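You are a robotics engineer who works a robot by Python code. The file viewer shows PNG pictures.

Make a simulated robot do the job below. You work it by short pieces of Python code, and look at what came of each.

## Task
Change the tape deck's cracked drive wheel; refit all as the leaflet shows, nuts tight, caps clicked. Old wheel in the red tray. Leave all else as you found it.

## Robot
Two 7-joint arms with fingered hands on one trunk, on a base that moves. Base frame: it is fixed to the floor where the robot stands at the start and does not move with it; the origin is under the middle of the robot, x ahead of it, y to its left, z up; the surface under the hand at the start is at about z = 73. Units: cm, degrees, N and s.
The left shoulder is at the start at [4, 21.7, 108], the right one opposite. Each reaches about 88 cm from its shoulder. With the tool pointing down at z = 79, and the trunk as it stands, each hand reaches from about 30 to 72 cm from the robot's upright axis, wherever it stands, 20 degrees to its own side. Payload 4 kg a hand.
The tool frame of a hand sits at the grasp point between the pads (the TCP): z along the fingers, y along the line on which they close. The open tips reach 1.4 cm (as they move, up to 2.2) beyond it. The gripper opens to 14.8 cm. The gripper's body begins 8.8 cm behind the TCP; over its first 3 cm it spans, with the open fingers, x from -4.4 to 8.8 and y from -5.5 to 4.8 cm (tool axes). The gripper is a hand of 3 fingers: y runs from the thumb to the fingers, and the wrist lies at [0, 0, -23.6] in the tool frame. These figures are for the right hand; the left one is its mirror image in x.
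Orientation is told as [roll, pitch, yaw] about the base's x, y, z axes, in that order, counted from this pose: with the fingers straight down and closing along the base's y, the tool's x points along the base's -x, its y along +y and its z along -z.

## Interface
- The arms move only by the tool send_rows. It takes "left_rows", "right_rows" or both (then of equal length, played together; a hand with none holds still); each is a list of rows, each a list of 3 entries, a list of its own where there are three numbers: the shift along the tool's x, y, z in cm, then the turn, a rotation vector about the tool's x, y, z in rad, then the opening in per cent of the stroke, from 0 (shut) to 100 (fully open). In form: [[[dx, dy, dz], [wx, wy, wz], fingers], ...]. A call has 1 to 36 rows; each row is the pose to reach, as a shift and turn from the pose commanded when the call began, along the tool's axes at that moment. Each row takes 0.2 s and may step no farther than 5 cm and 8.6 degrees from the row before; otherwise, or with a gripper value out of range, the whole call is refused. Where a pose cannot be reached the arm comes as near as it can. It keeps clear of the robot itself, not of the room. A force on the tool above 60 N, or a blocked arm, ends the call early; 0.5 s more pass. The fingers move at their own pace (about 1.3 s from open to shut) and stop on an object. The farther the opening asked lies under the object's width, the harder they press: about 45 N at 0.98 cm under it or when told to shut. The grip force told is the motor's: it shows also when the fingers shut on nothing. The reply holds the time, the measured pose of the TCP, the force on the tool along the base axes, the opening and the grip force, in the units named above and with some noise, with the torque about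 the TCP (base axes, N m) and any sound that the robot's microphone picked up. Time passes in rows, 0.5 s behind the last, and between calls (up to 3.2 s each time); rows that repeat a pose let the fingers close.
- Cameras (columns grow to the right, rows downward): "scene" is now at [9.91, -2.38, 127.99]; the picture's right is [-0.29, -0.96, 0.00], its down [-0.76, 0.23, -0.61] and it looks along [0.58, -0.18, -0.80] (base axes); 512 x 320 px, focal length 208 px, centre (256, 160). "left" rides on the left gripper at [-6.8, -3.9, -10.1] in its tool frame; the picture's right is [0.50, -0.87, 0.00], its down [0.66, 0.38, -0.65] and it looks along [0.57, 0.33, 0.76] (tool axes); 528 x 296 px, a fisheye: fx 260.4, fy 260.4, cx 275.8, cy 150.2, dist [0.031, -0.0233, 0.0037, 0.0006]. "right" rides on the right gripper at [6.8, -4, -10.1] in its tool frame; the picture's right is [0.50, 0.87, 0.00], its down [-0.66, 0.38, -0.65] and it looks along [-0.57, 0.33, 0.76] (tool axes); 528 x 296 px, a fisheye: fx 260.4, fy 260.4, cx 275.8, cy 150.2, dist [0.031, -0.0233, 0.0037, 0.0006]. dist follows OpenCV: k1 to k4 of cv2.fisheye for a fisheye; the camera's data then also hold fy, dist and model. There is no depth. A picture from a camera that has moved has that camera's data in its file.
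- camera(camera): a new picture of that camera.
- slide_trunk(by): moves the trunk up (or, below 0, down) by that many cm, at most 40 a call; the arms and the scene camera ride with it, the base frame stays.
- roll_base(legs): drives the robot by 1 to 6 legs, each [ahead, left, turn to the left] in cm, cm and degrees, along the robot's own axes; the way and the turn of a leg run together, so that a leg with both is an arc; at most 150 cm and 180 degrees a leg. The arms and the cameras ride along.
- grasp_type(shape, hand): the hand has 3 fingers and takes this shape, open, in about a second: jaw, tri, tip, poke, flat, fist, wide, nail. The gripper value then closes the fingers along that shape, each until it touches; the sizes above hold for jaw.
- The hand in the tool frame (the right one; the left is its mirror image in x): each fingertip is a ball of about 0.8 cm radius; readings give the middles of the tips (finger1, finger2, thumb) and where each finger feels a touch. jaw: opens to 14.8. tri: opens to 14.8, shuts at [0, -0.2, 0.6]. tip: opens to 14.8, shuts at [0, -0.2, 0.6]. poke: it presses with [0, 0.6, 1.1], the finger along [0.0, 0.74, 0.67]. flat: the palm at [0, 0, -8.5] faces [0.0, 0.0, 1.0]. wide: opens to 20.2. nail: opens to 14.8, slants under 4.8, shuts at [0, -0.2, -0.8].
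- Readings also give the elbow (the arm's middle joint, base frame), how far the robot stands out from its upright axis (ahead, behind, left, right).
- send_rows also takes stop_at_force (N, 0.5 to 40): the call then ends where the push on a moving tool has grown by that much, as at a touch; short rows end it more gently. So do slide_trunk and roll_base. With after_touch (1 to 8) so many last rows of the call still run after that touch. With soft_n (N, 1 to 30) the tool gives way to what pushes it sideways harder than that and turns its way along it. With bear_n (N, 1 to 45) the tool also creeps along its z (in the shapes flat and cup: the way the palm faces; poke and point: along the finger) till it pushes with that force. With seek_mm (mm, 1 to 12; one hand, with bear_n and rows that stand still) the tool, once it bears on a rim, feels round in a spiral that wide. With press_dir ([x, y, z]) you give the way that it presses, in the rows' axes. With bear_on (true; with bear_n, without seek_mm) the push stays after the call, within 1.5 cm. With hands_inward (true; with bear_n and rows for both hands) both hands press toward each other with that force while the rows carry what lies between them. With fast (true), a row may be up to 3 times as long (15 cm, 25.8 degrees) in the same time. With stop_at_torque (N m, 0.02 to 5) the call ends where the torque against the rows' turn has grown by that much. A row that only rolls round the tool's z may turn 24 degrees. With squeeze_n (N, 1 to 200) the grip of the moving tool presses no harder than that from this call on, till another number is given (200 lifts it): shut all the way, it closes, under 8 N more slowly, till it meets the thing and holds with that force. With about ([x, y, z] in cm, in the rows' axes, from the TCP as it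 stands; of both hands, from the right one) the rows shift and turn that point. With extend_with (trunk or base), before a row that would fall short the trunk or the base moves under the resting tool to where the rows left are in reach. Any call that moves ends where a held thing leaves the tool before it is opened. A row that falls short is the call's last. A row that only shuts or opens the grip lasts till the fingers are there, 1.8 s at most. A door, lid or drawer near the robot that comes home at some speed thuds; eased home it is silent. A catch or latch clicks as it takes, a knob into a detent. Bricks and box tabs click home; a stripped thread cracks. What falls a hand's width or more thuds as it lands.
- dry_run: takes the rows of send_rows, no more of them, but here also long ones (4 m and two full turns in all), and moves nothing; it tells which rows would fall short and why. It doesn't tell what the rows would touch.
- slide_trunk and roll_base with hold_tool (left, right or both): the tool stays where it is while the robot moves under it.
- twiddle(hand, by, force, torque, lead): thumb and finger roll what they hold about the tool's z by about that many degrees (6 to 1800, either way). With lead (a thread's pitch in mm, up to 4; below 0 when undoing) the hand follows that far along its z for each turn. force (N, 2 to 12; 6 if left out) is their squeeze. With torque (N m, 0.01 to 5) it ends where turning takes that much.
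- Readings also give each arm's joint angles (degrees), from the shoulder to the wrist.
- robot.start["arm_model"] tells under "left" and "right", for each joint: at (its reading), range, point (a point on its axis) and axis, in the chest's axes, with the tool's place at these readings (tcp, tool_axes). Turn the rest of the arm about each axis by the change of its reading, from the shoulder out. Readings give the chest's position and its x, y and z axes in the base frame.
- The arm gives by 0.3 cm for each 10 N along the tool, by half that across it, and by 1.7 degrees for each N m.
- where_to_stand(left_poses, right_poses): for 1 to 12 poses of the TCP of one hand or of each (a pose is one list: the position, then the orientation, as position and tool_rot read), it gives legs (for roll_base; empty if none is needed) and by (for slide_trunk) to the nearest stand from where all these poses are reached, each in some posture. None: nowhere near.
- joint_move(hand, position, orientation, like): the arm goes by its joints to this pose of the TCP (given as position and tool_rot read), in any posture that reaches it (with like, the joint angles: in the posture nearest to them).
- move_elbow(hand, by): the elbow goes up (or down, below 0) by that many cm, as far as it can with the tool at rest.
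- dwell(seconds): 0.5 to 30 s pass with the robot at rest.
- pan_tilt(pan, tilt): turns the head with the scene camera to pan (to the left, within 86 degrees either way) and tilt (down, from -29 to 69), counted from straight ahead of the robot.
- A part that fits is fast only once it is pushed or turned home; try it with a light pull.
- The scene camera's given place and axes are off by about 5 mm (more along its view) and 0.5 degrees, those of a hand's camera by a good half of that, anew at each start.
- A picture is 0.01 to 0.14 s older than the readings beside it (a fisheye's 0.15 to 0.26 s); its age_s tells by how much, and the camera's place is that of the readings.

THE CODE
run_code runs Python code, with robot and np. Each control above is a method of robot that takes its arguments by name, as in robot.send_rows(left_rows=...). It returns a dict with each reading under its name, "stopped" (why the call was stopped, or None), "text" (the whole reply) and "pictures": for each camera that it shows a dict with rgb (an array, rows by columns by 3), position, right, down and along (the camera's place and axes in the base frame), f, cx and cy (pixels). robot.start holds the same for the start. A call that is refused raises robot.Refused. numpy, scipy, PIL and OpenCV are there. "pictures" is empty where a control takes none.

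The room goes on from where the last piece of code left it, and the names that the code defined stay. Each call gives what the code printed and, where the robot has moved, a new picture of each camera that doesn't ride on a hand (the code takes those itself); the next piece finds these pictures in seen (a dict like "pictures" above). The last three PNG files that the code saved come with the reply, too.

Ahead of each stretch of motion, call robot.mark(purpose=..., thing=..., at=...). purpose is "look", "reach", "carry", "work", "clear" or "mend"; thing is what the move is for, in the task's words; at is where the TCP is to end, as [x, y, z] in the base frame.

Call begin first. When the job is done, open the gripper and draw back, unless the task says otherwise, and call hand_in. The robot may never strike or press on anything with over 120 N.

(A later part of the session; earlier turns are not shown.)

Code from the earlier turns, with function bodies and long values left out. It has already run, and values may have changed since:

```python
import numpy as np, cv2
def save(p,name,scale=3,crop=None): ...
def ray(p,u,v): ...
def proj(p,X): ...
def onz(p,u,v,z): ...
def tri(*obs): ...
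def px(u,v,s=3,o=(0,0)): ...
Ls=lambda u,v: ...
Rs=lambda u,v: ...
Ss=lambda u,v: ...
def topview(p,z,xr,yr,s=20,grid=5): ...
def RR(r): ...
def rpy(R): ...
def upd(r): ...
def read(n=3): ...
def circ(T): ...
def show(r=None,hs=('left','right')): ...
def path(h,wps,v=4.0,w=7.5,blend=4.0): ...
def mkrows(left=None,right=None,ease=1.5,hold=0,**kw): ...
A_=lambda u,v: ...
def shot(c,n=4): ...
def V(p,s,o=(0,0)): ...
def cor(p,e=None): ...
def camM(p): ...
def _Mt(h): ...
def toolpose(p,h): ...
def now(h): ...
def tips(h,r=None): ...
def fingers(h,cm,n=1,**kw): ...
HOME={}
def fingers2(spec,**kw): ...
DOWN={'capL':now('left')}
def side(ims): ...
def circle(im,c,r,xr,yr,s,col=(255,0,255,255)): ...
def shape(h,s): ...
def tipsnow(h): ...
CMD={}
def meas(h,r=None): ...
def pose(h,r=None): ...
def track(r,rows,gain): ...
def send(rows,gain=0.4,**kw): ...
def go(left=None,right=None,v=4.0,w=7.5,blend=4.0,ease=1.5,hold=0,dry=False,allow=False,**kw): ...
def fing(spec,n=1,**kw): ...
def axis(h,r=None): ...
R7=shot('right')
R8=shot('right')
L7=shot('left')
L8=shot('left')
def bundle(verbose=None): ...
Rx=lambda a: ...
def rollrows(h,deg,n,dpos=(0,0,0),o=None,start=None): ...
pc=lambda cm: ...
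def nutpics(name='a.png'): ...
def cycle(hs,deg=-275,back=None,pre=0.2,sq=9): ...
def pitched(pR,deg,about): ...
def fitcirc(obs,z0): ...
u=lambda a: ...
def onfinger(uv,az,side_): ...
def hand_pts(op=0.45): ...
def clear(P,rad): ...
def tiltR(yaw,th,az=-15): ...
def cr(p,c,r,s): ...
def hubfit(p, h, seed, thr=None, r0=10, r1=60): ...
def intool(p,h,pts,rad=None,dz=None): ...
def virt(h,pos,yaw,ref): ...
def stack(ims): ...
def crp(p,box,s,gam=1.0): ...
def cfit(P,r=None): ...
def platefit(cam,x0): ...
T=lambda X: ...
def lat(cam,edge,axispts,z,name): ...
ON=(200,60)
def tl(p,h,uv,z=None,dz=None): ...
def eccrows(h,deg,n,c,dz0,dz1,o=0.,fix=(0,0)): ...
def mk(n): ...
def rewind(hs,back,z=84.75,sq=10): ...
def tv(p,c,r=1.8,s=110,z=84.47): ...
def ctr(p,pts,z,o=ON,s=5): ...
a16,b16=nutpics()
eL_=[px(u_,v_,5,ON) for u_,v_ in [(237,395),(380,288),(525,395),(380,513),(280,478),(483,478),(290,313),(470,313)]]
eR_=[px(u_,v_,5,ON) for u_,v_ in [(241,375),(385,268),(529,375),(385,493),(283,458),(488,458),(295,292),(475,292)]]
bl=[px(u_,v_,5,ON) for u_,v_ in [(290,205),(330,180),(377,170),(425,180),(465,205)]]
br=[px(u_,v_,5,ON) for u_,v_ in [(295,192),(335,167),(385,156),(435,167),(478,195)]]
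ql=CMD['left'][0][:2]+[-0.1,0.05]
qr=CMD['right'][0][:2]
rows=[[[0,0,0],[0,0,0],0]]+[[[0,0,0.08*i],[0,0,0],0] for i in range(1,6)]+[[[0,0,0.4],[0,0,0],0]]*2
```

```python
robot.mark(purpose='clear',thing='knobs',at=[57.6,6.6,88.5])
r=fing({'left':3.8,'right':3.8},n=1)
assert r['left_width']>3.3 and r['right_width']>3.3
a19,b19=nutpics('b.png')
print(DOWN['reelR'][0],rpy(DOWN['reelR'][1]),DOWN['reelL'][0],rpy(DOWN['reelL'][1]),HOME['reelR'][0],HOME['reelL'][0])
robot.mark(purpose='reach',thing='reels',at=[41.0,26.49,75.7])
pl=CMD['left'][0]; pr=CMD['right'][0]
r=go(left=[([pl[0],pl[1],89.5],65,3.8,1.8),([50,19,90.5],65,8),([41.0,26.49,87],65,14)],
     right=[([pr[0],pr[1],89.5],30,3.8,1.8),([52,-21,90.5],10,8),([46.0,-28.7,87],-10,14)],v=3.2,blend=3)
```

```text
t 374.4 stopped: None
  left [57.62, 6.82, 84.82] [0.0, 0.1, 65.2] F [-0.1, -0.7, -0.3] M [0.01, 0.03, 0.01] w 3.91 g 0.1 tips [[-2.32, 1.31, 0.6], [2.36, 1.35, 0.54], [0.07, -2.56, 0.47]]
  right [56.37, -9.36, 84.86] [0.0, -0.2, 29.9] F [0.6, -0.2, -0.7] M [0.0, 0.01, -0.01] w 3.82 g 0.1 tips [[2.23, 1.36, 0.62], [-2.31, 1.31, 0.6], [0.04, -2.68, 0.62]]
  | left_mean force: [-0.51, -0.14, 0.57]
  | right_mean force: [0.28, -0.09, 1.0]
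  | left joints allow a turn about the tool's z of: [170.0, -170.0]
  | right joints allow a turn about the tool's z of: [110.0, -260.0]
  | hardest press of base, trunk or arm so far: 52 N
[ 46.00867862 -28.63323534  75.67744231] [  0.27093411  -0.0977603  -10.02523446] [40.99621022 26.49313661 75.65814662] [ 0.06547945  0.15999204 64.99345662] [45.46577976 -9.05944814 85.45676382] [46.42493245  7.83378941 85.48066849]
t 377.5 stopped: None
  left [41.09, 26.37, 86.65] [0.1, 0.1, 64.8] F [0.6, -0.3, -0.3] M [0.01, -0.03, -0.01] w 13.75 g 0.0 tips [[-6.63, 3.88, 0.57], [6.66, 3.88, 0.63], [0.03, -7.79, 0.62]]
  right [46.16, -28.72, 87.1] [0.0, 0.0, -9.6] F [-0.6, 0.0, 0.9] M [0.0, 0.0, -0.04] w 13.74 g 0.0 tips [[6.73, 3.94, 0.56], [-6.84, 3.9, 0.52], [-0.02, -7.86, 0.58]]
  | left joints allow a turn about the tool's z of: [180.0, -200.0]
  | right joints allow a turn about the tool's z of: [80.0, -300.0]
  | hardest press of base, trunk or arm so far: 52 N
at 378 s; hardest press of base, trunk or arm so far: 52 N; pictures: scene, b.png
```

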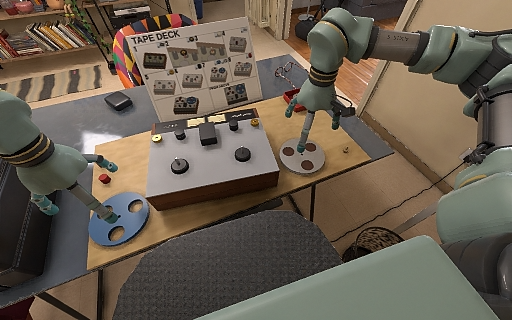

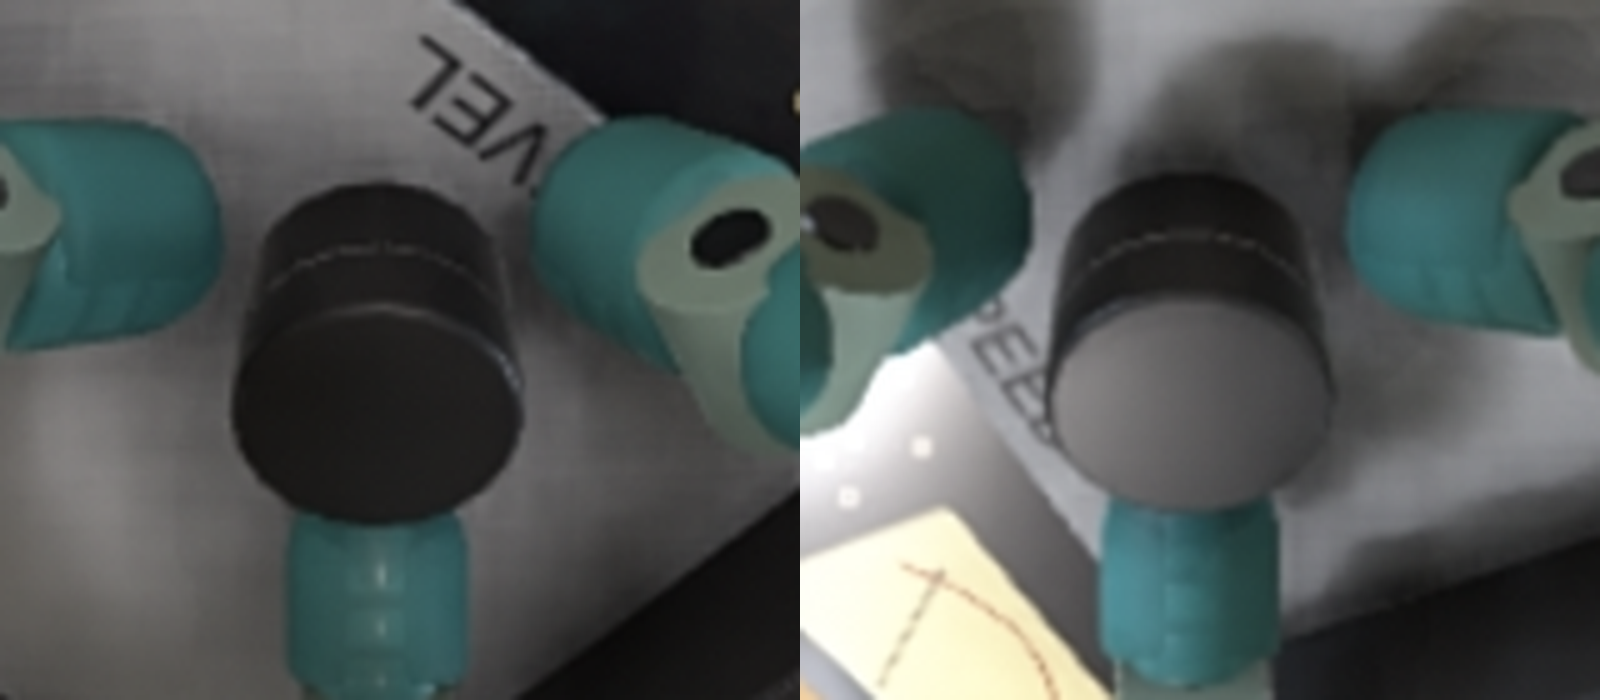

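```python
shape('left','wide'); shape('right','wide')
L40=shot('left'); R70=shot('right'); save(L40,'a.png',3); save(R70,'b.png',3)
```

```text
t 378.4 stopped: None
  left [41.06, 26.35, 86.68] [0.2, 0.1, 64.8] F [0.7, 0.0, 0.0] M [-0.02, 0.0, -0.02] w 19.94 g 0.1 tips [[-9.53, 5.49, -1.23], [9.5, 5.45, -1.09], [-0.05, -10.79, -1.3]]
  | hardest press of base, trunk or arm so far: 52 N
t 379.3 stopped: None
  right [46.15, -28.91, 87.04] [0.0, 0.0, -10.1] F [0.2, -0.4, 0.5] M [-0.02, -0.01, -0.01] w 19.96 g 0.1 tips [[9.44, 5.44, -1.12], [-9.53, 5.47, -1.28], [-0.02, -10.83, -1.3]]
  | hardest press of base, trunk or arm so far: 52 N
at 379 s; hardest press of base, trunk or arm so far: 52 N; pictures: scene, a.png, b.png
```

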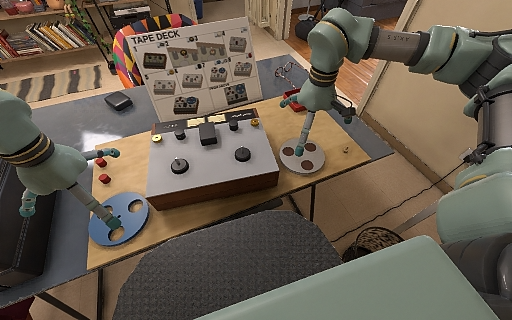

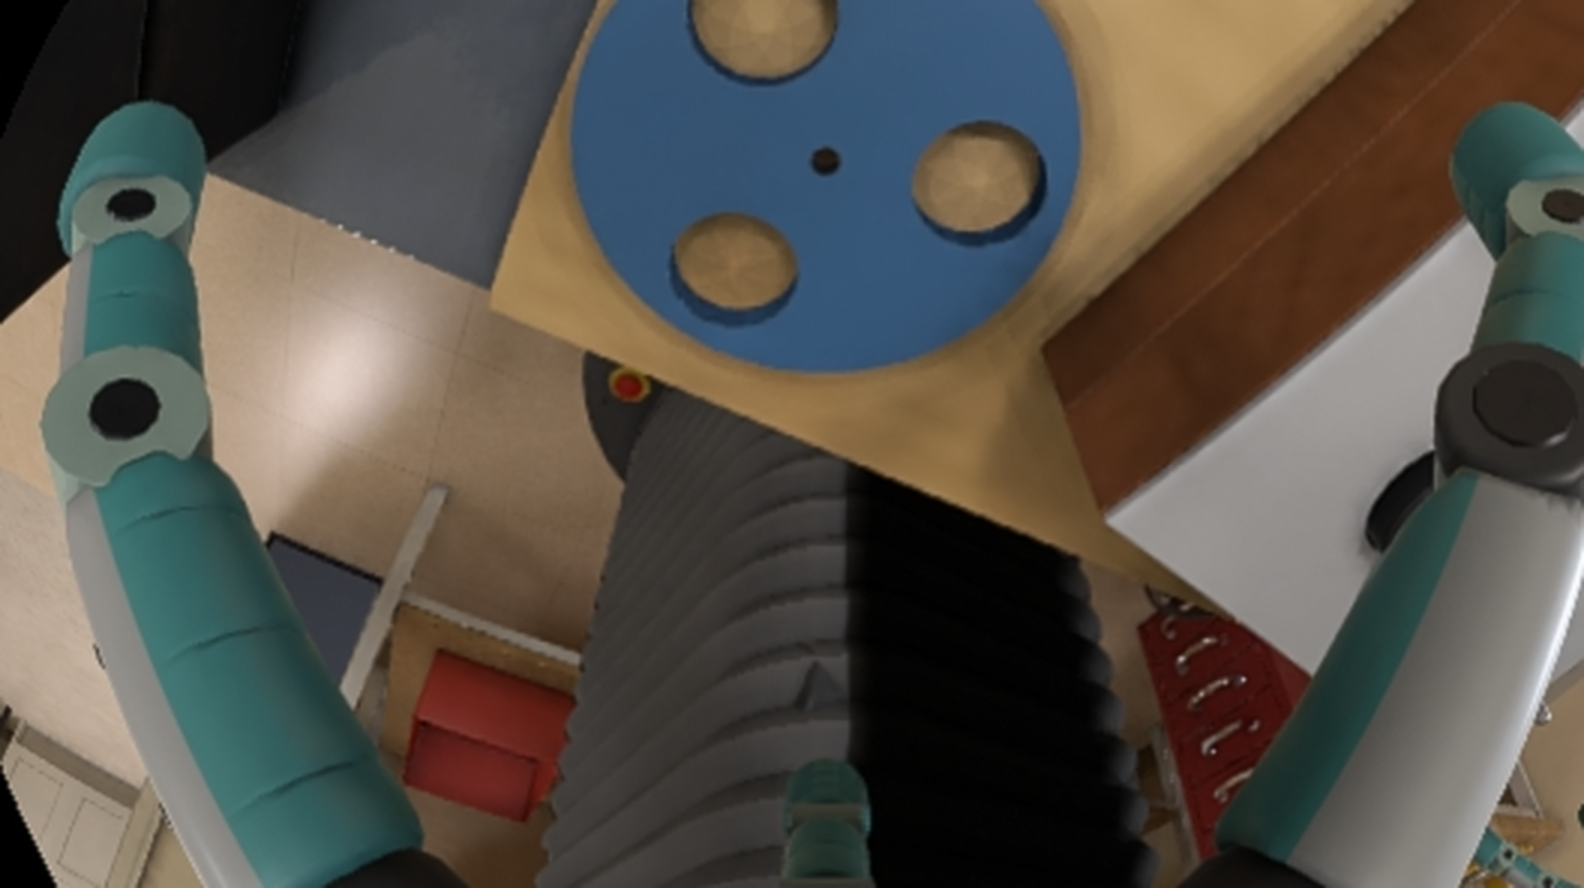

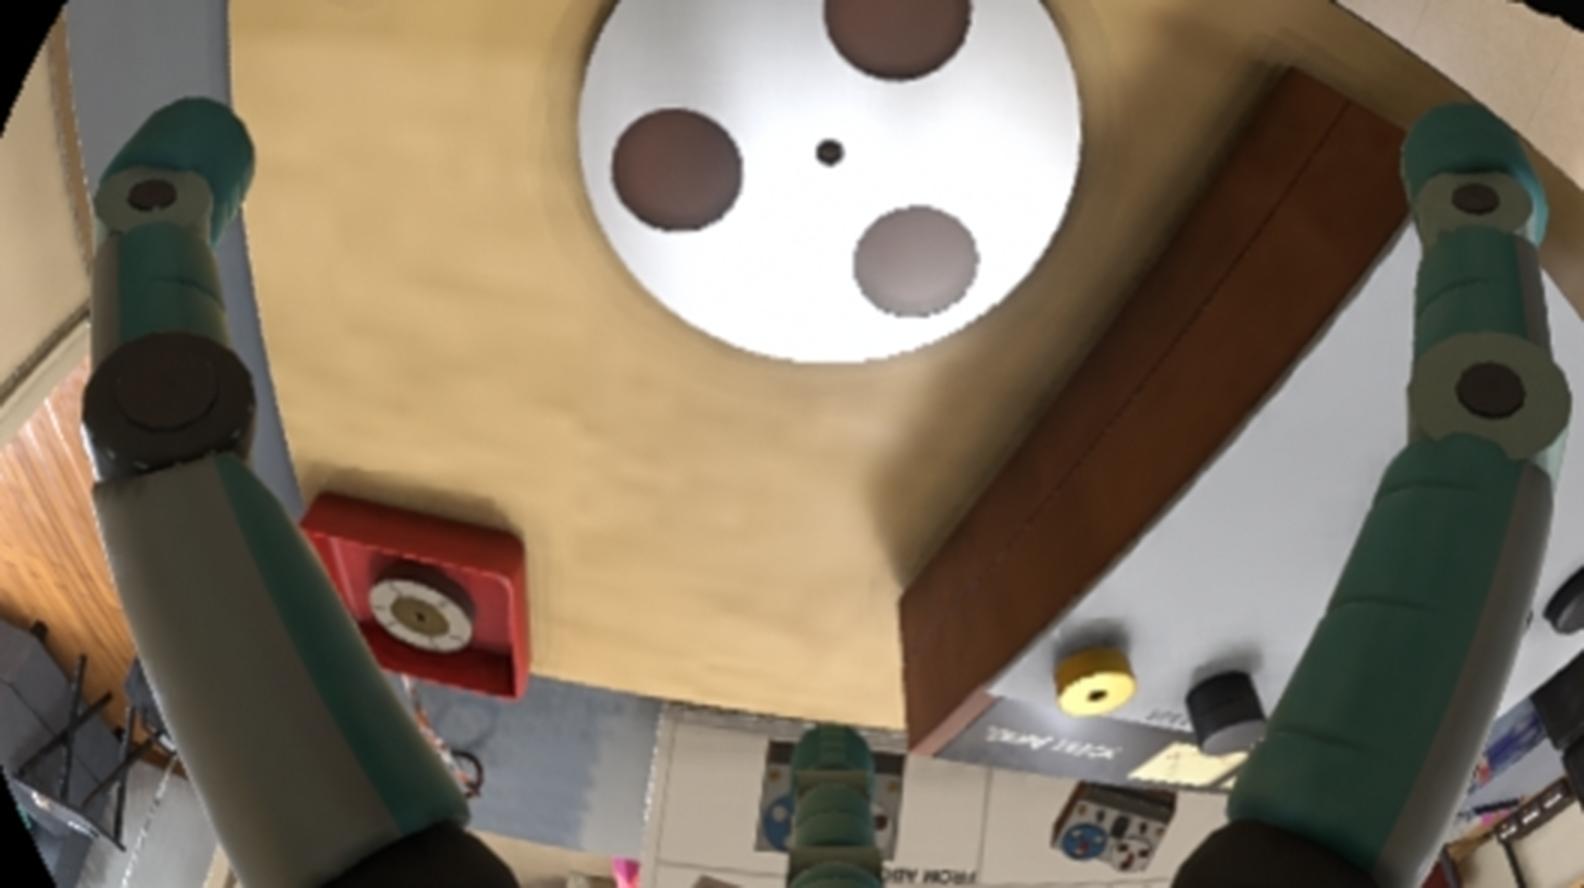

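```python
cl_=onz(cor(L40),*px(825,161),75.6); cr_=onz(cor(R70),*px(829,153),75.6); print(cl_,cr_)
tl_=np.r_[0.5*(cl_[:2]+[41.05,26.4]),75.72]; tr_=np.r_[0.5*(cr_[:2]+[45.95,-28.8]),75.72]
r=go(left=[(tl_+[0,0,6],65,17.2),(tl_+[0,0,2.2],65,17.0)],right=[(tr_+[0,0,6],-10,17.2),(tr_+[0,0,2.2],-10,17.0)],v=2.0)
r=go(left=[(tl_,65,16.8)],right=[(tr_,-10,16.8)],v=0.6,stop_at_force=3)
L41=shot('left'); R71=shot('right'); side([cr(L41,(276,135),130,3),cr(R71,(276,135),130,3)]).save('a.png')
```

```text
[41.03024135 26.50463703 75.6       ] [ 46.02187411 -28.864549    75.6       ]
t 381.3 stopped: None
  left [40.95, 26.57, 77.85] [0.2, 0.1, 64.8] F [-0.1, -0.4, 0.7] M [-0.03, -0.01, 0.0] w 16.29 g 0.0 tips [[-7.9, 4.64, -0.07], [7.96, 4.63, 0.01], [0.03, -9.12, 0.0]]
  right [45.95, -28.99, 77.88] [0.0, 0.0, -10.1] F [-0.3, 0.4, 0.2] M [-0.02, -0.01, 0.05] w 16.56 g 0.1 tips [[7.96, 4.63, 0.01], [-7.91, 4.63, 0.05], [0.02, -9.37, 0.11]]
  | left joints allow a turn about the tool's z of: [190.0, -190.0]
  | right joints allow a turn about the tool's z of: [70.0, -300.0]
  | hardest press of base, trunk or arm so far: 52 N
t 383.2 stopped: None
  left [40.89, 26.58, 75.55] [0.2, 0.1, 64.8] F [0.7, 0.4, 1.3] M [-0.05, -0.03, -0.02] w 16.72 g 0.1 tips [[-7.93, 4.6, 0.07], [7.98, 4.65, 0.06], [0.03, -9.12, 0.0]]
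  right [45.98, -28.85, 75.82] [0.0, 0.0, -10.1] F [0.6, -0.6, -0.2] M [0.0, 0.02, -0.01] w 17.07 g 0.0 tips [[7.91, 4.65, 0.0], [-7.95, 4.46, 0.03], [-0.04, -9.21, -0.05]]
  | left joints allow a turn about the tool's z of: [200.0, -190.0]
  | right joints allow a turn about the tool's z of: [70.0, -310.0]
  | hardest press of base, trunk or arm so far: 52 N
at 383 s; hardest press of base, trunk or arm so far: 52 N; pictures: scene, a.png
```

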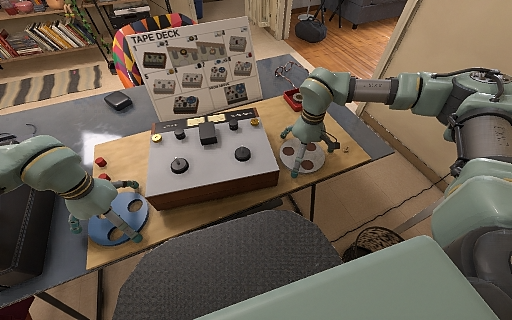

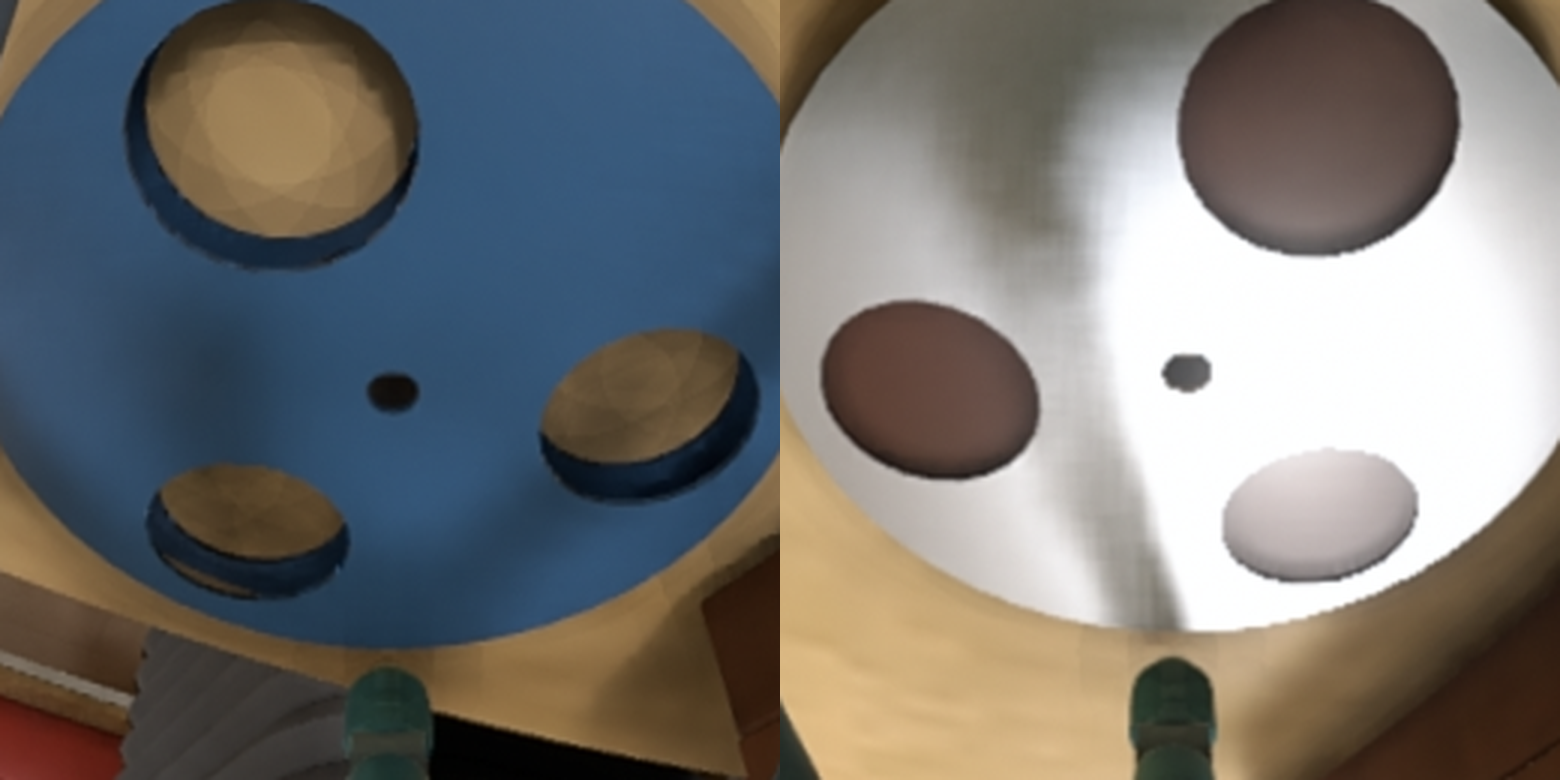

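```python
r=fing({'left':0,'right':0},n=1,squeeze_n=12)
assert 13.5<r['left_width']<15.2 and 13.5<r['right_width']<15.2
robot.mark(purpose='carry',thing='reels',at=[46.42,7.83,85.5])
pl=CMD['left'][0]; pr=CMD['right'][0]
r=go(left=[(pl+[0,0,3],65,0)],right=[(pr+[0,0,3],-10,0)],v=0.9)
L42=shot('left'); R72=shot('right'); side([cr(L42,(276,135),130,3),cr(R72,(276,135),130,3)]).save('a.png')
```

```text
t 385.3 stopped: None
  left [40.98, 26.52, 75.49] [0.1, 0.1, 64.8] F [1.0, -0.2, 2.1] M [-0.05, -0.02, 0.06] w 14.25 g 12.3 tips [[-6.56, 3.72, 0.66], [6.65, 3.88, 0.67], [-0.01, -7.93, 0.67]]
  right [45.97, -28.83, 75.83] [-0.2, 0.1, -10.1] F [-0.2, 0.7, 1.1] M [-0.08, 0.03, 0.03] w 14.33 g 12.2 tips [[6.8, 3.89, 0.67], [-6.68, 3.92, 0.68], [0.0, -7.65, 0.71]]
  | left_mean force: [0.06, 0.05, 0.62]
  | left_touch: [[-6.16, 3.53, 0.49], [6.35, 3.57, 0.4], [0.11, -7.47, 0.18]]
  | right_mean force: [-0.06, -0.09, 0.27]
  | right_touch: [[6.28, 3.61, 0.46], [-6.27, 3.61, 0.37], [0.03, -7.15, 0.49]]
  | left joints allow a turn about the tool's z of: [200.0, -190.0]
  | right joints allow a turn about the tool's z of: [70.0, -310.0]
  | hardest press of base, trunk or arm so far: 52 N
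t 386.8 stopped: None
  left [40.89, 26.45, 78.48] [0.2, 0.1, 64.7] F [-0.1, -0.1, -0.3] M [-0.01, 0.01, 0.02] w 14.26 g 12.4 tips [[-6.56, 3.72, 0.66], [6.79, 3.97, 0.69], [-0.01, -7.93, 0.67]]
  right [46.1, -28.96, 78.6] [0.0, 0.2, -10.1] F [0.6, 0.3, -1.5] M [-0.02, 0.0, 0.0] w 14.36 g 11.7 tips [[6.8, 3.89, 0.67], [-6.68, 3.79, 0.69], [0.0, -7.65, 0.71]]
  | left_touch: [[-6.11, 3.49, 0.5], [6.27, 3.61, 0.28], [0.11, -7.46, 0.18]]
  | right_touch: [[6.31, 3.55, 0.58], [-6.32, 3.5, 0.35], [0.01, -7.22, 0.38]]
  | left joints allow a turn about the tool's z of: [190.0, -190.0]
  | right joints allow a turn about the tool's z of: [70.0, -300.0]
  | hardest press of base, trunk or arm so far: 52 N
at 387 s; hardest press of base, trunk or arm so far: 52 N; pictures: scene, a.png
```

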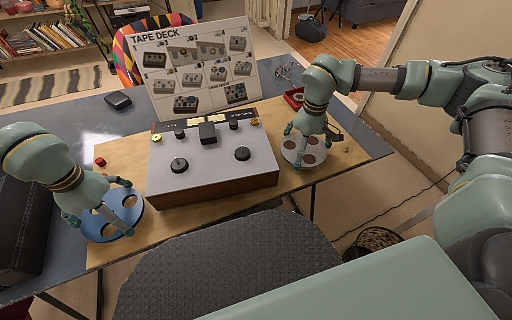

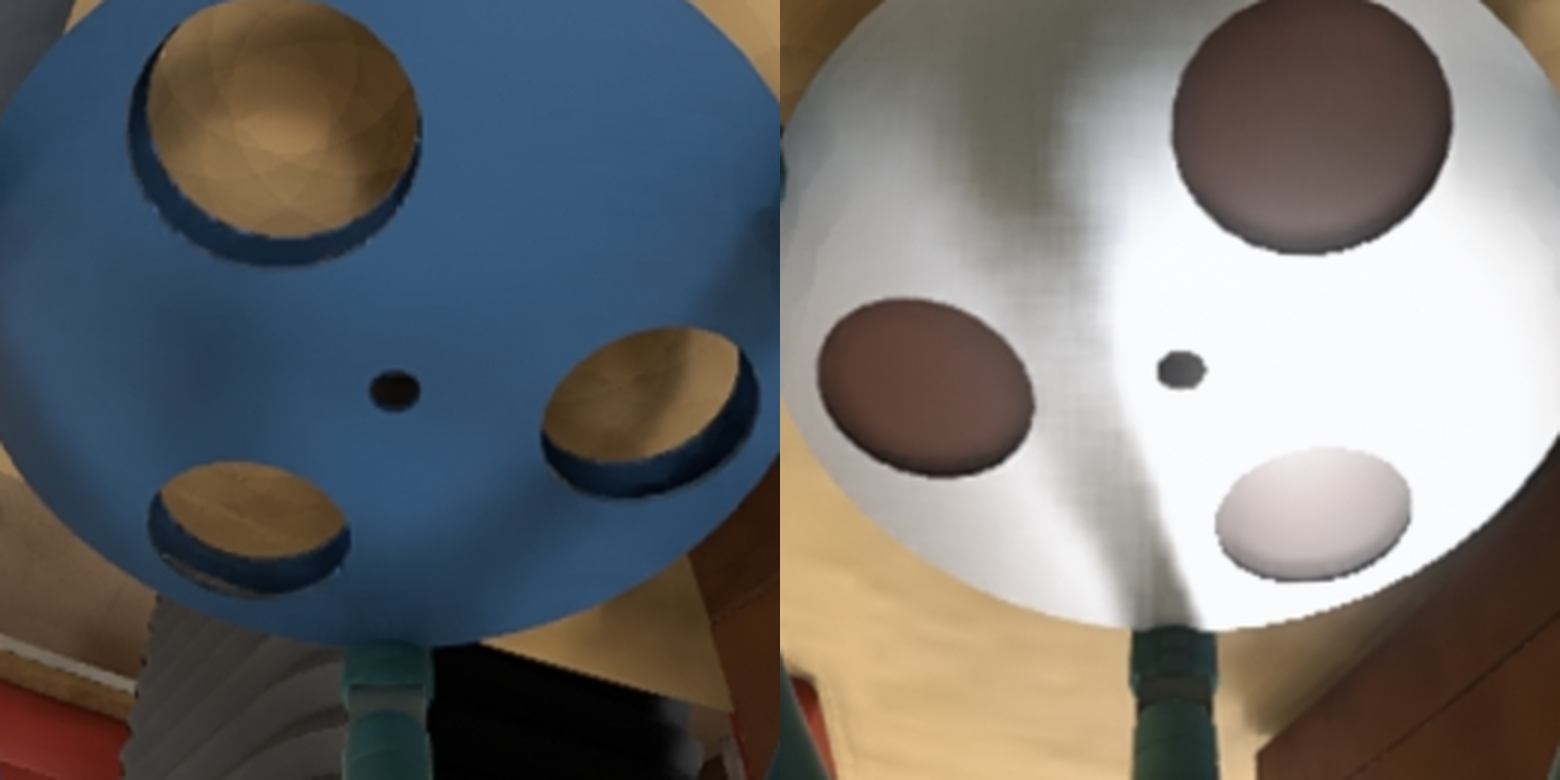

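```python
for k in ('R6','R7','R8','R9','L6','L7','L8','L9'):
    if k in globals():
        h='left' if k[0]=='L' else 'right'; P,R=toolpose(globals()[k],h); print(k,P.round(2),rpy(R).round(1))
side([cr(L7,(276,135),130,3),cr(L8,(276,135),130,3)]).save('a.png')
side([cr(R7,(276,135),130,3),cr(R8,(276,135),130,3)]).save('b.png')
```

```text
R6 [45.28 -9.42 88.85] [ -0.1   0.2 -10. ]
R7 [45.45 -9.08 85.44] [ -0.2  -0.2 -10. ]
R8 [45.33 -9.09 90.01] [-0.2 -0.2 -9.9]
R9 [ 46.02 -28.43  75.63] [ 0.4 -0.1 -9.9]
L6 [46.35  7.78 90.43] [-0.2 -0.1 65. ]
L7 [46.41  7.81 85.59] [-0.3 -0.  65.1]
L8 [46.41  7.82 90.04] [-0.2 -0.1 65. ]
L9 [40.87 26.39 75.55] [ 0.1  0.  65.1]
at 387 s; hardest press of base, trunk or arm so far: 52 N; pictures: a.png, b.png
```

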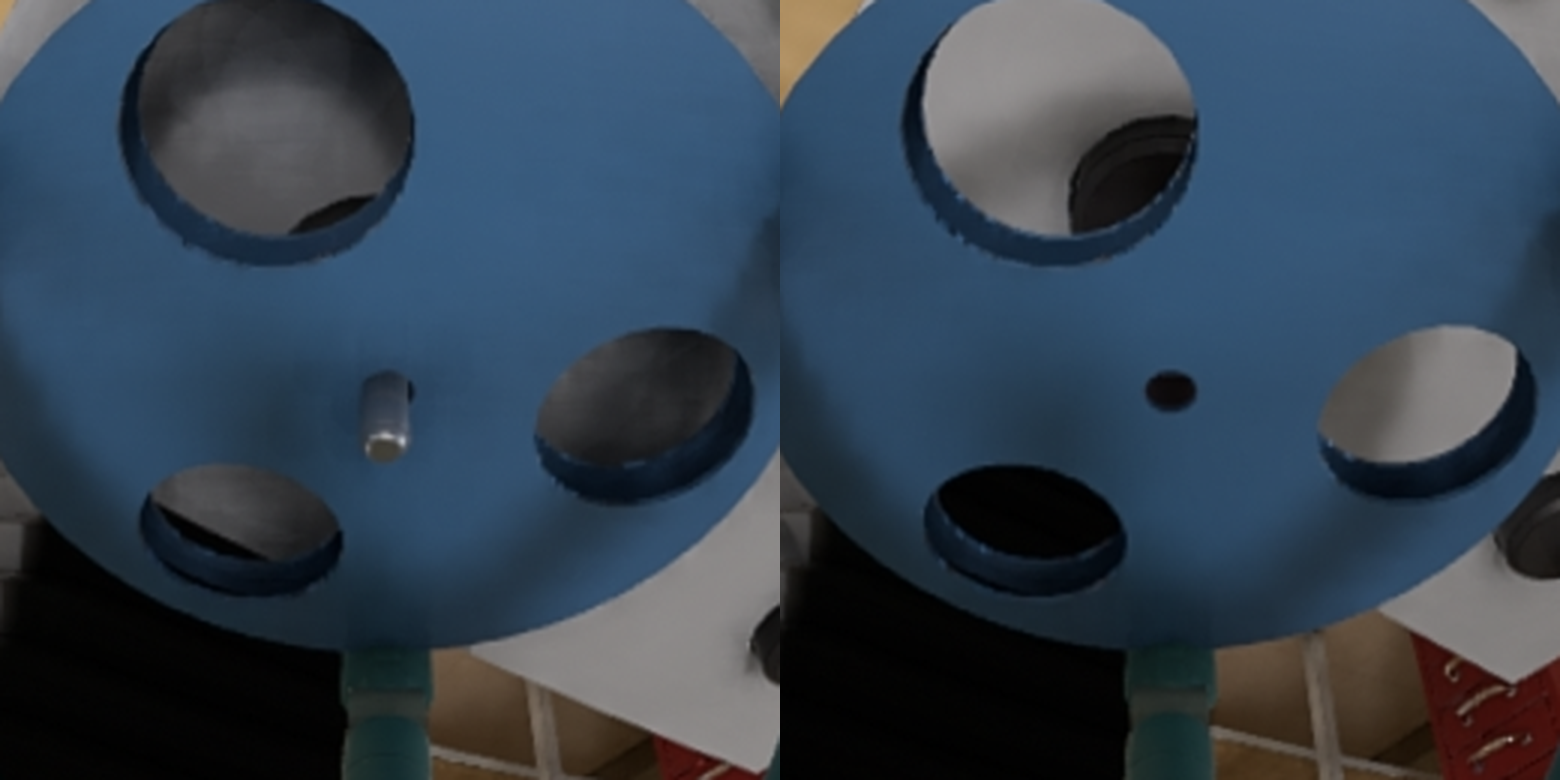

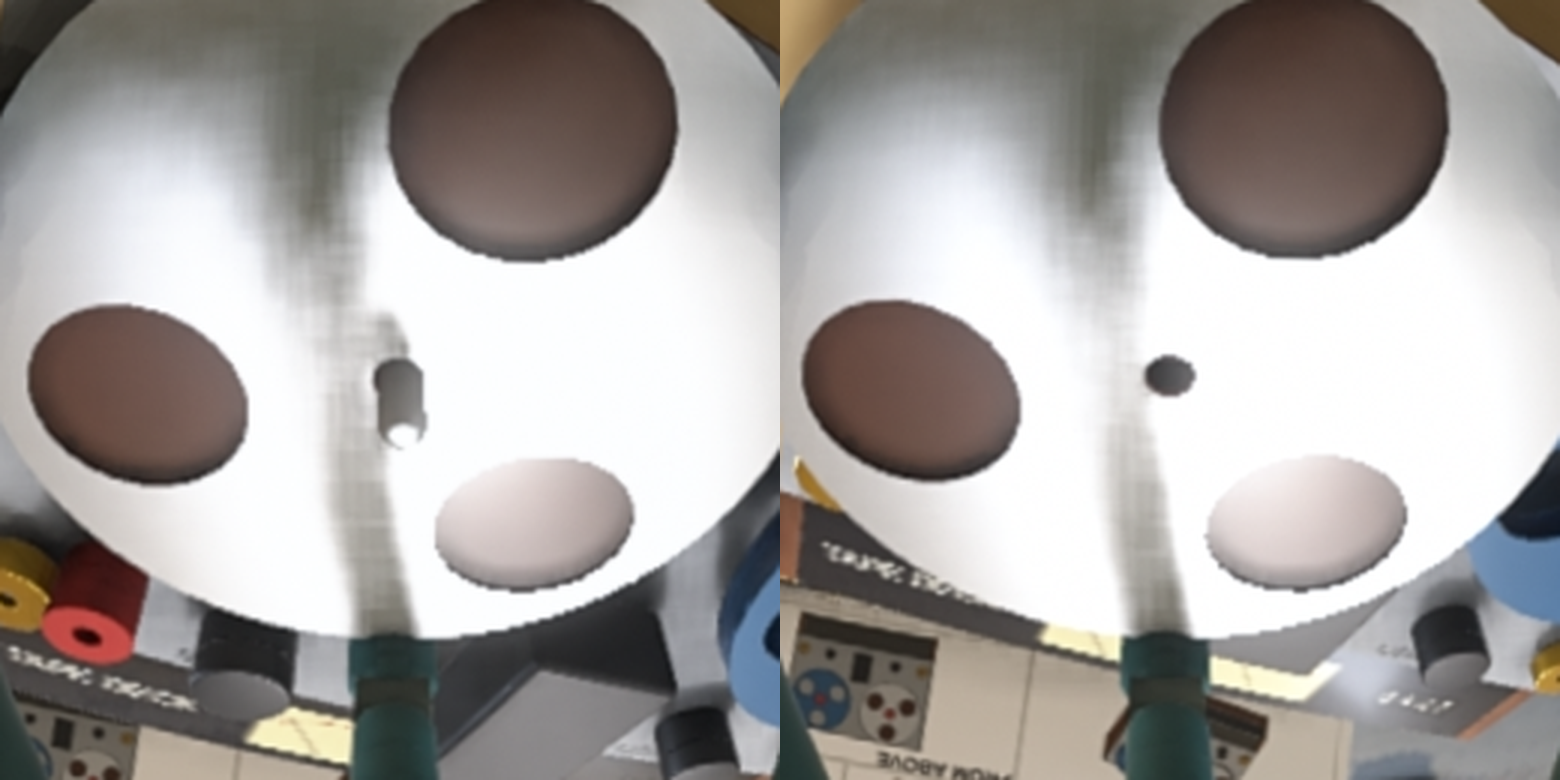

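```python
pl=CMD['left'][0]; pr=CMD['right'][0]
wl=[([pl[0],pl[1]+0.3,90.5],65,0),([46.35,7.93,91],65,0),([46.35,7.93,89.0],65,0,0.8)]
wr=[([pr[0],pr[1]-0.3,90.5],-10,0),([45.45,-9.08,91],-10,0),([45.45,-9.08,89.0],-10,0,0.8)]
go(left=wl,right=wr,v=2.8,blend=2.5,hold=2,dry=True)
```

```text
18 rows; every row is in reach
left fingertips at the last pose, as now bent (base frame): [[45.7, 15.4, 88.3], [40.0, 3.4, 88.3], [53.6, 4.6, 88.3]]
right fingertips at the last pose, as now bent (base frame): [[39.4, -4.1, 88.3], [52.7, -6.5, 88.3], [44.1, -16.7, 88.3]]
at 387 s; hardest press of base, trunk or arm so far: 52 N; pictures: scene
```

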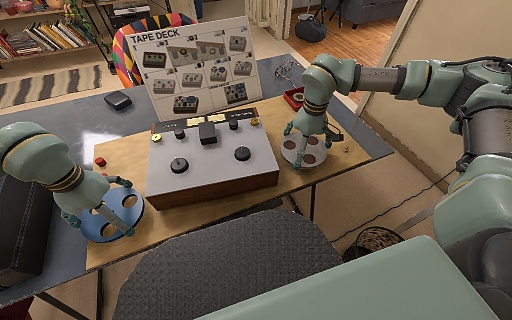

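```python
r=go(left=wl,right=wr,v=2.8,blend=2.5,hold=2)
L43=shot('left'); R73=shot('right'); side([cr(L43,(276,135),130,3),cr(R73,(276,135),130,3)]).save('a.png')
S16=shot('scene'); save(S16,'b.png',9,(125,95,295,215))
print(meas('left')[0],meas('right')[0],CMD['left'][0],CMD['right'][0])
```

```text
t 390.5 stopped: None
  left [46.27, 7.94, 89.0] [0.0, 0.1, 65.4] F [0.0, 0.1, -0.5] M [0.04, 0.0, -0.01] w 14.26 g 12.1 tips [[-6.46, 3.68, 0.68], [6.82, 3.84, 0.66], [0.08, -8.01, 0.7]]
  right [45.48, -9.01, 88.94] [-0.2, 0.0, -9.6] F [0.6, 0.1, -1.6] M [-0.03, 0.01, -0.02] w 14.35 g 11.5 tips [[6.8, 3.68, 0.68], [-6.7, 3.73, 0.76], [0.01, -7.9, 0.64]]
  | left_mean force: [-0.1, -0.14, -0.67]
  | left_touch: [[-5.95, 3.52, 0.54], [6.29, 3.52, 0.28], [0.1, -7.4, 0.21]]
  | right_mean force: [-0.15, 0.25, -1.99]
  | right_touch: [[6.29, 3.52, 0.5], [-6.26, 3.38, 0.48], [-0.03, -7.28, 0.44]]
  | left joints allow a turn about the tool's z of: [190.0, -150.0]
  | right joints allow a turn about the tool's z of: [60.0, -320.0]
  | hardest press of base, trunk or arm so far: 52 N
[46.28471567  7.88273076 88.96330125] [45.45611174 -9.02558152 88.92915497] [46.3239111   7.91091489 88.98543141] [45.45270737 -9.05844077 88.97166069]
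at 391 s; hardest press of base, trunk or arm so far: 52 N; pictures: scene, a.png, b.png
```

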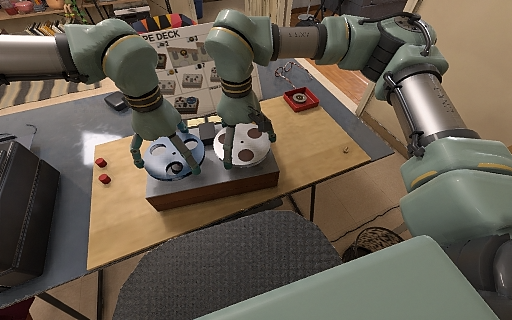

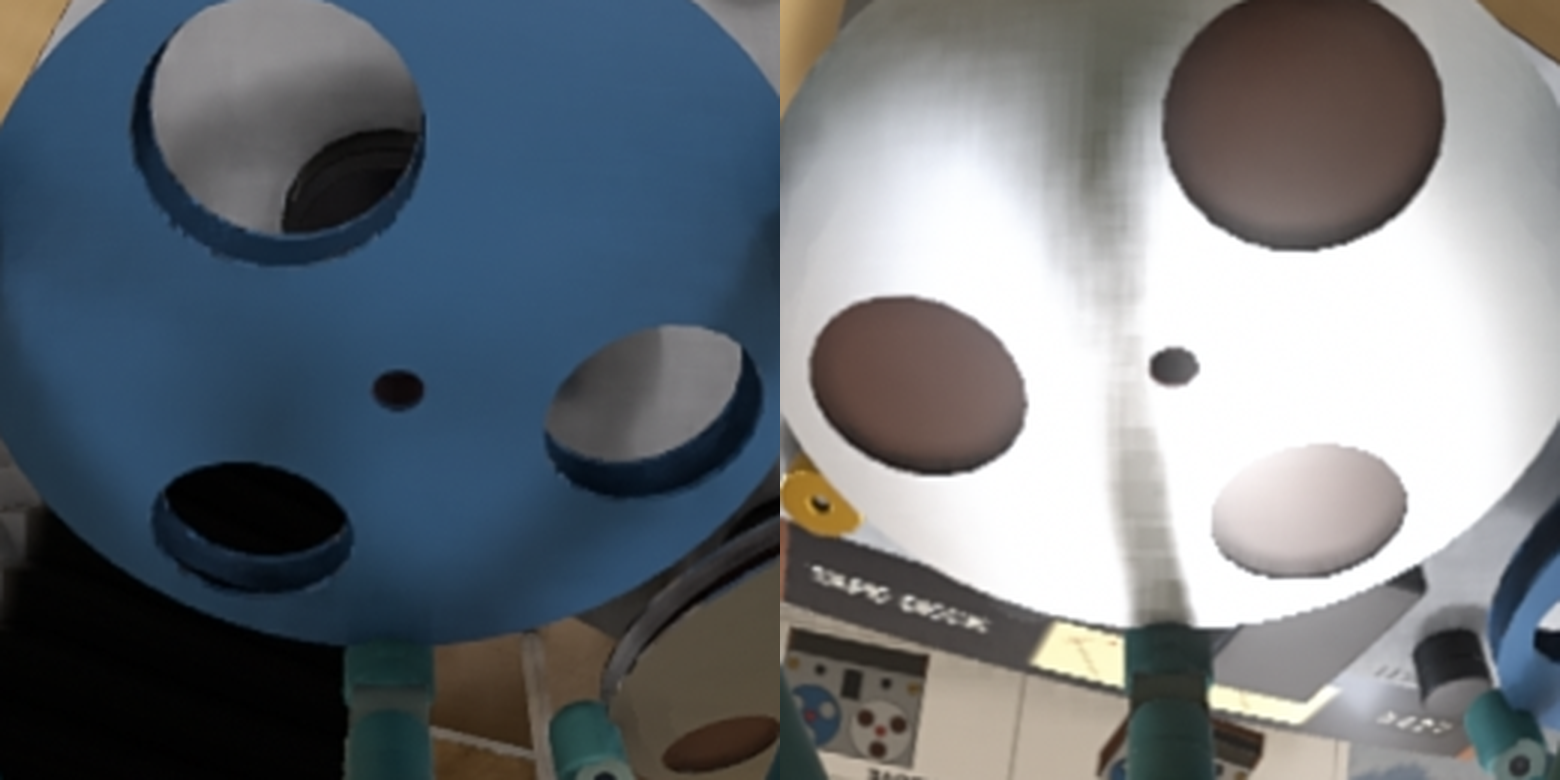

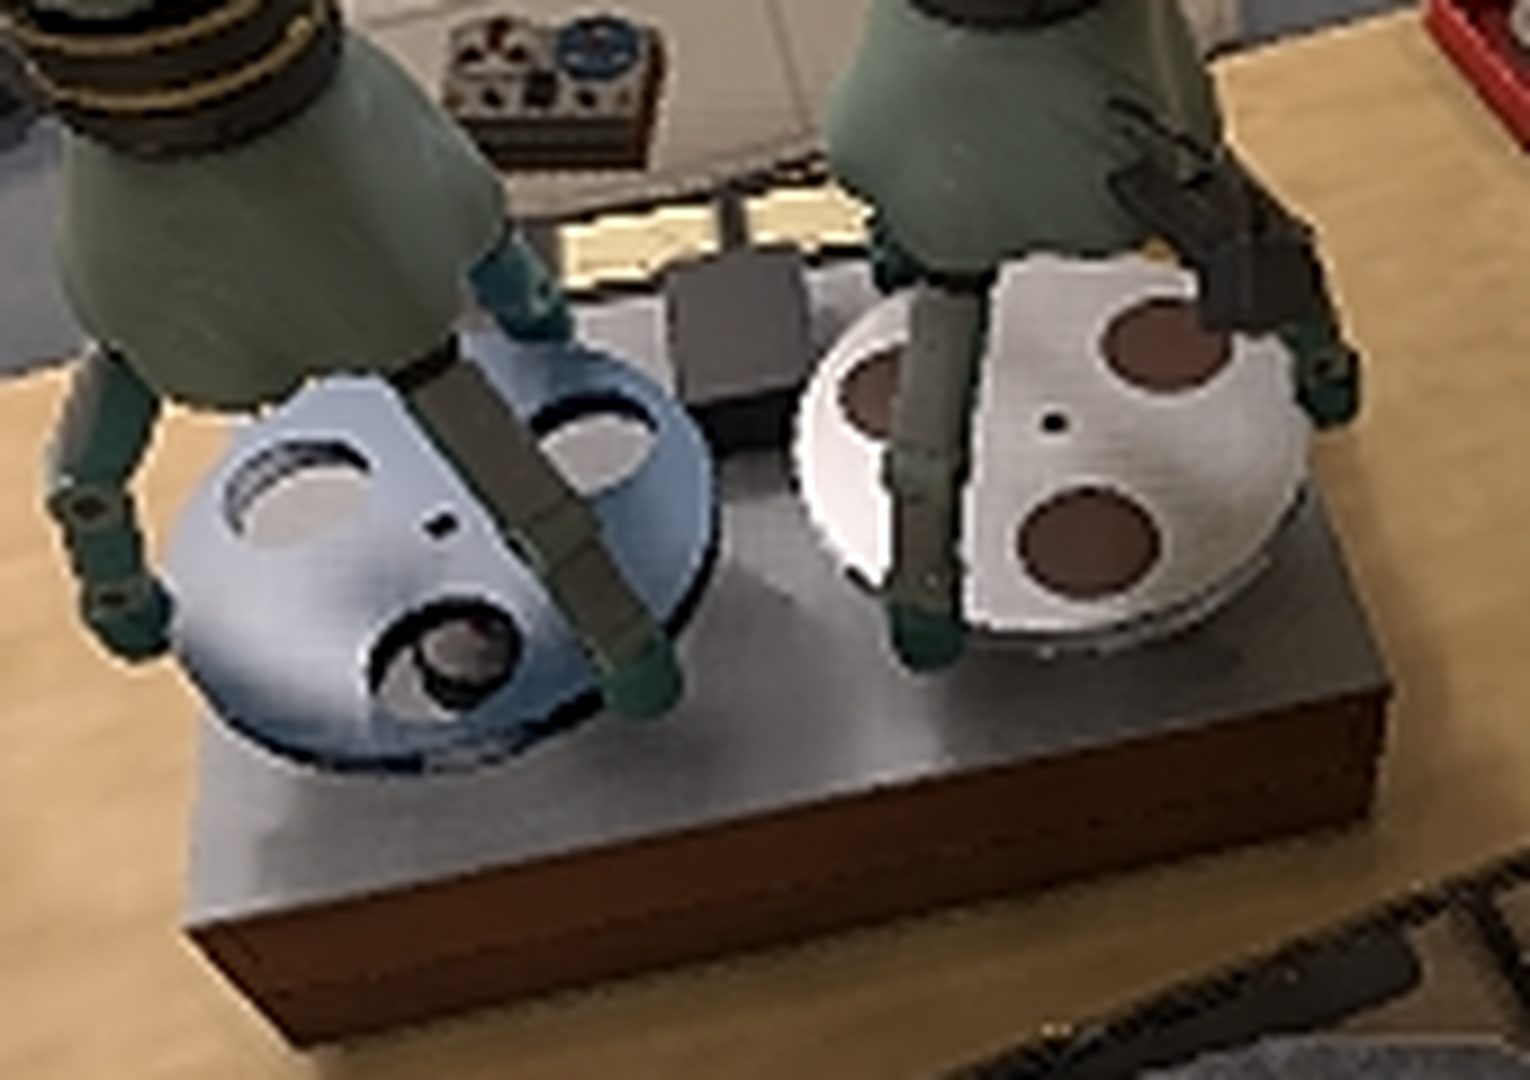

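```python
ql=CMD['left'][0][:2]+[0.02,0.08]; qr=CMD['right'][0][:2]+[0.02,0.09]
r=go(left=[(np.r_[ql,88.5],65,0),(np.r_[ql,85.3],65,0)],right=[(np.r_[qr,88.5],-10,0),(np.r_[qr,85.55],-10,0)],v=0.22,ease=0,blend=0.2,stop_at_force=3)
L44=shot('left'); R74=shot('right'); side([cr(L44,(276,135),130,3),cr(R74,(276,135),130,3)]).save('a.png')
print(meas('left')[0],meas('right')[0])
```

```text
t 394.7 stopped: stopped in row 17 (left hand): the force on the tool changed by as much as was asked; the commanded pose now lies on the row's line, as far along as the tool got
  left [46.36, 8.01, 85.57] [0.0, 0.1, 65.4] F [-1.5, 1.3, 0.6] M [-0.01, 0.02, -0.03] w 14.12 g 11.7 tips [[-6.46, 3.68, 0.68], [6.82, 3.84, 0.66], [-0.03, -7.95, 0.65]]
  right [45.49, -8.91, 85.74] [-0.1, 0.2, -10.1] F [-0.2, -1.1, -1.6] M [-0.01, -0.02, -0.02] w 14.35 g 11.6 tips [[6.74, 3.62, 0.68], [-6.61, 3.69, 0.71], [0.01, -7.9, 0.64]]
  | left_touch: [[-6.12, 3.41, 0.52], [6.33, 3.48, 0.22], [0.11, -7.42, 0.2]]
  | right_touch: [[6.3, 3.34, 0.5], [-6.3, 3.45, 0.54], [-0.03, -7.29, 0.38]]
  | left joints allow a turn about the tool's z of: [200.0, -150.0]
  | right joints allow a turn about the tool's z of: [50.0, -320.0]
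  | hardest press of base, trunk or arm so far: 52 N
  | stopped in row 17 (left hand): the force on the tool changed by as much as was asked; the commanded pose now lies on the row's line, as far along as the tool got
[46.38997348  7.97636973 85.54126429] [45.50161931 -8.91028221 85.76669674]
at 395 s; hardest press of base, trunk or arm so far: 52 N; pictures: scene, a.png
```

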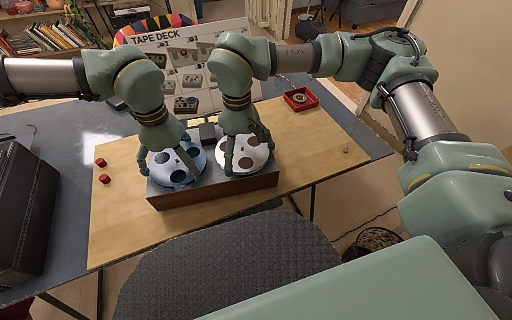

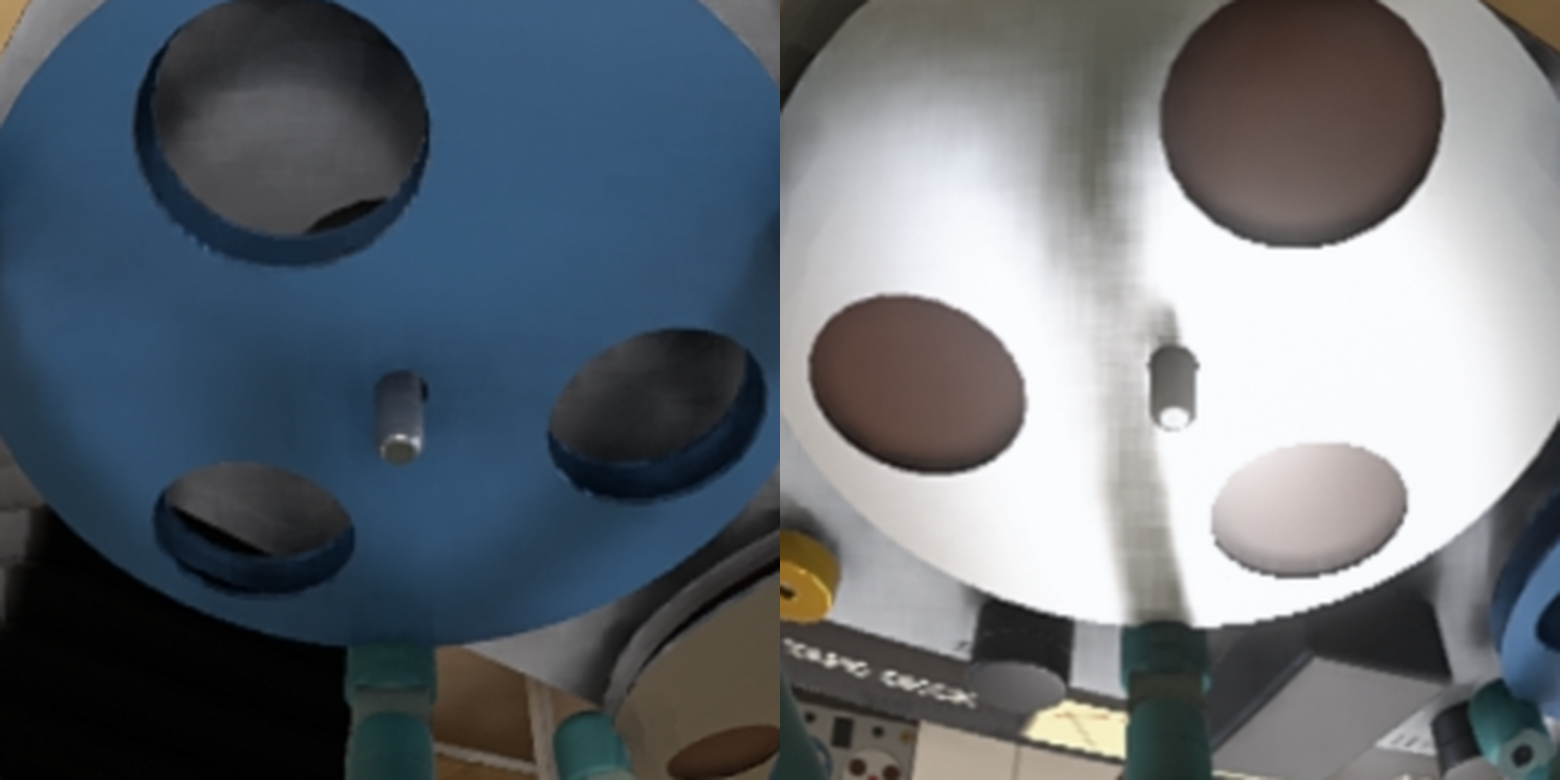

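```python
robot.mark(purpose='clear',thing='reels',at=[46.4,8.0,91])
r=send({'left_rows':[[[0,0,0],[0,0,0],100*16.5/20.2]]*4,'right_rows':[[[0,0,0.12],[0,0,0],0],[[0,0,0.12],[0,0,0],100*16.5/20.2],[[0,0,0.12],[0,0,0],100*16.5/20.2],[[0,0,0.12],[0,0,0],100*16.5/20.2]]},gain=0.4)
assert r['left_width']>15.8 and r['right_width']>15.8
L45=shot('left'); R75=shot('right'); side([cr(L45,(276,135),130,3),cr(R75,(276,135),130,3)]).save('a.png')
```

```text
t 396.8 stopped: None
  left [46.38, 8.01, 85.54] [0.0, 0.1, 65.4] F [-0.8, 0.1, -0.2] M [-0.01, -0.01, -0.04] w 16.47 g 0.1 tips [[-7.81, 4.48, 0.08], [7.81, 4.45, 0.08], [0.02, -8.98, 0.19]]
  right [45.49, -8.96, 85.69] [-0.1, 0.2, -10.1] F [-0.1, -0.3, -0.2] M [0.01, -0.04, 0.04] w 16.5 g 0.0 tips [[7.86, 4.5, 0.1], [-7.85, 4.44, 0.11], [0.03, -9.06, 0.08]]
  | left_mean force: [0.05, 0.12, -0.15]
  | right_mean force: [-0.58, -0.36, -0.15]
  | left joints allow a turn about the tool's z of: [200.0, -150.0]
  | right joints allow a turn about the tool's z of: [50.0, -320.0]
  | hardest press of base, trunk or arm so far: 52 N
at 397 s; hardest press of base, trunk or arm so far: 52 N; pictures: scene, a.png
```

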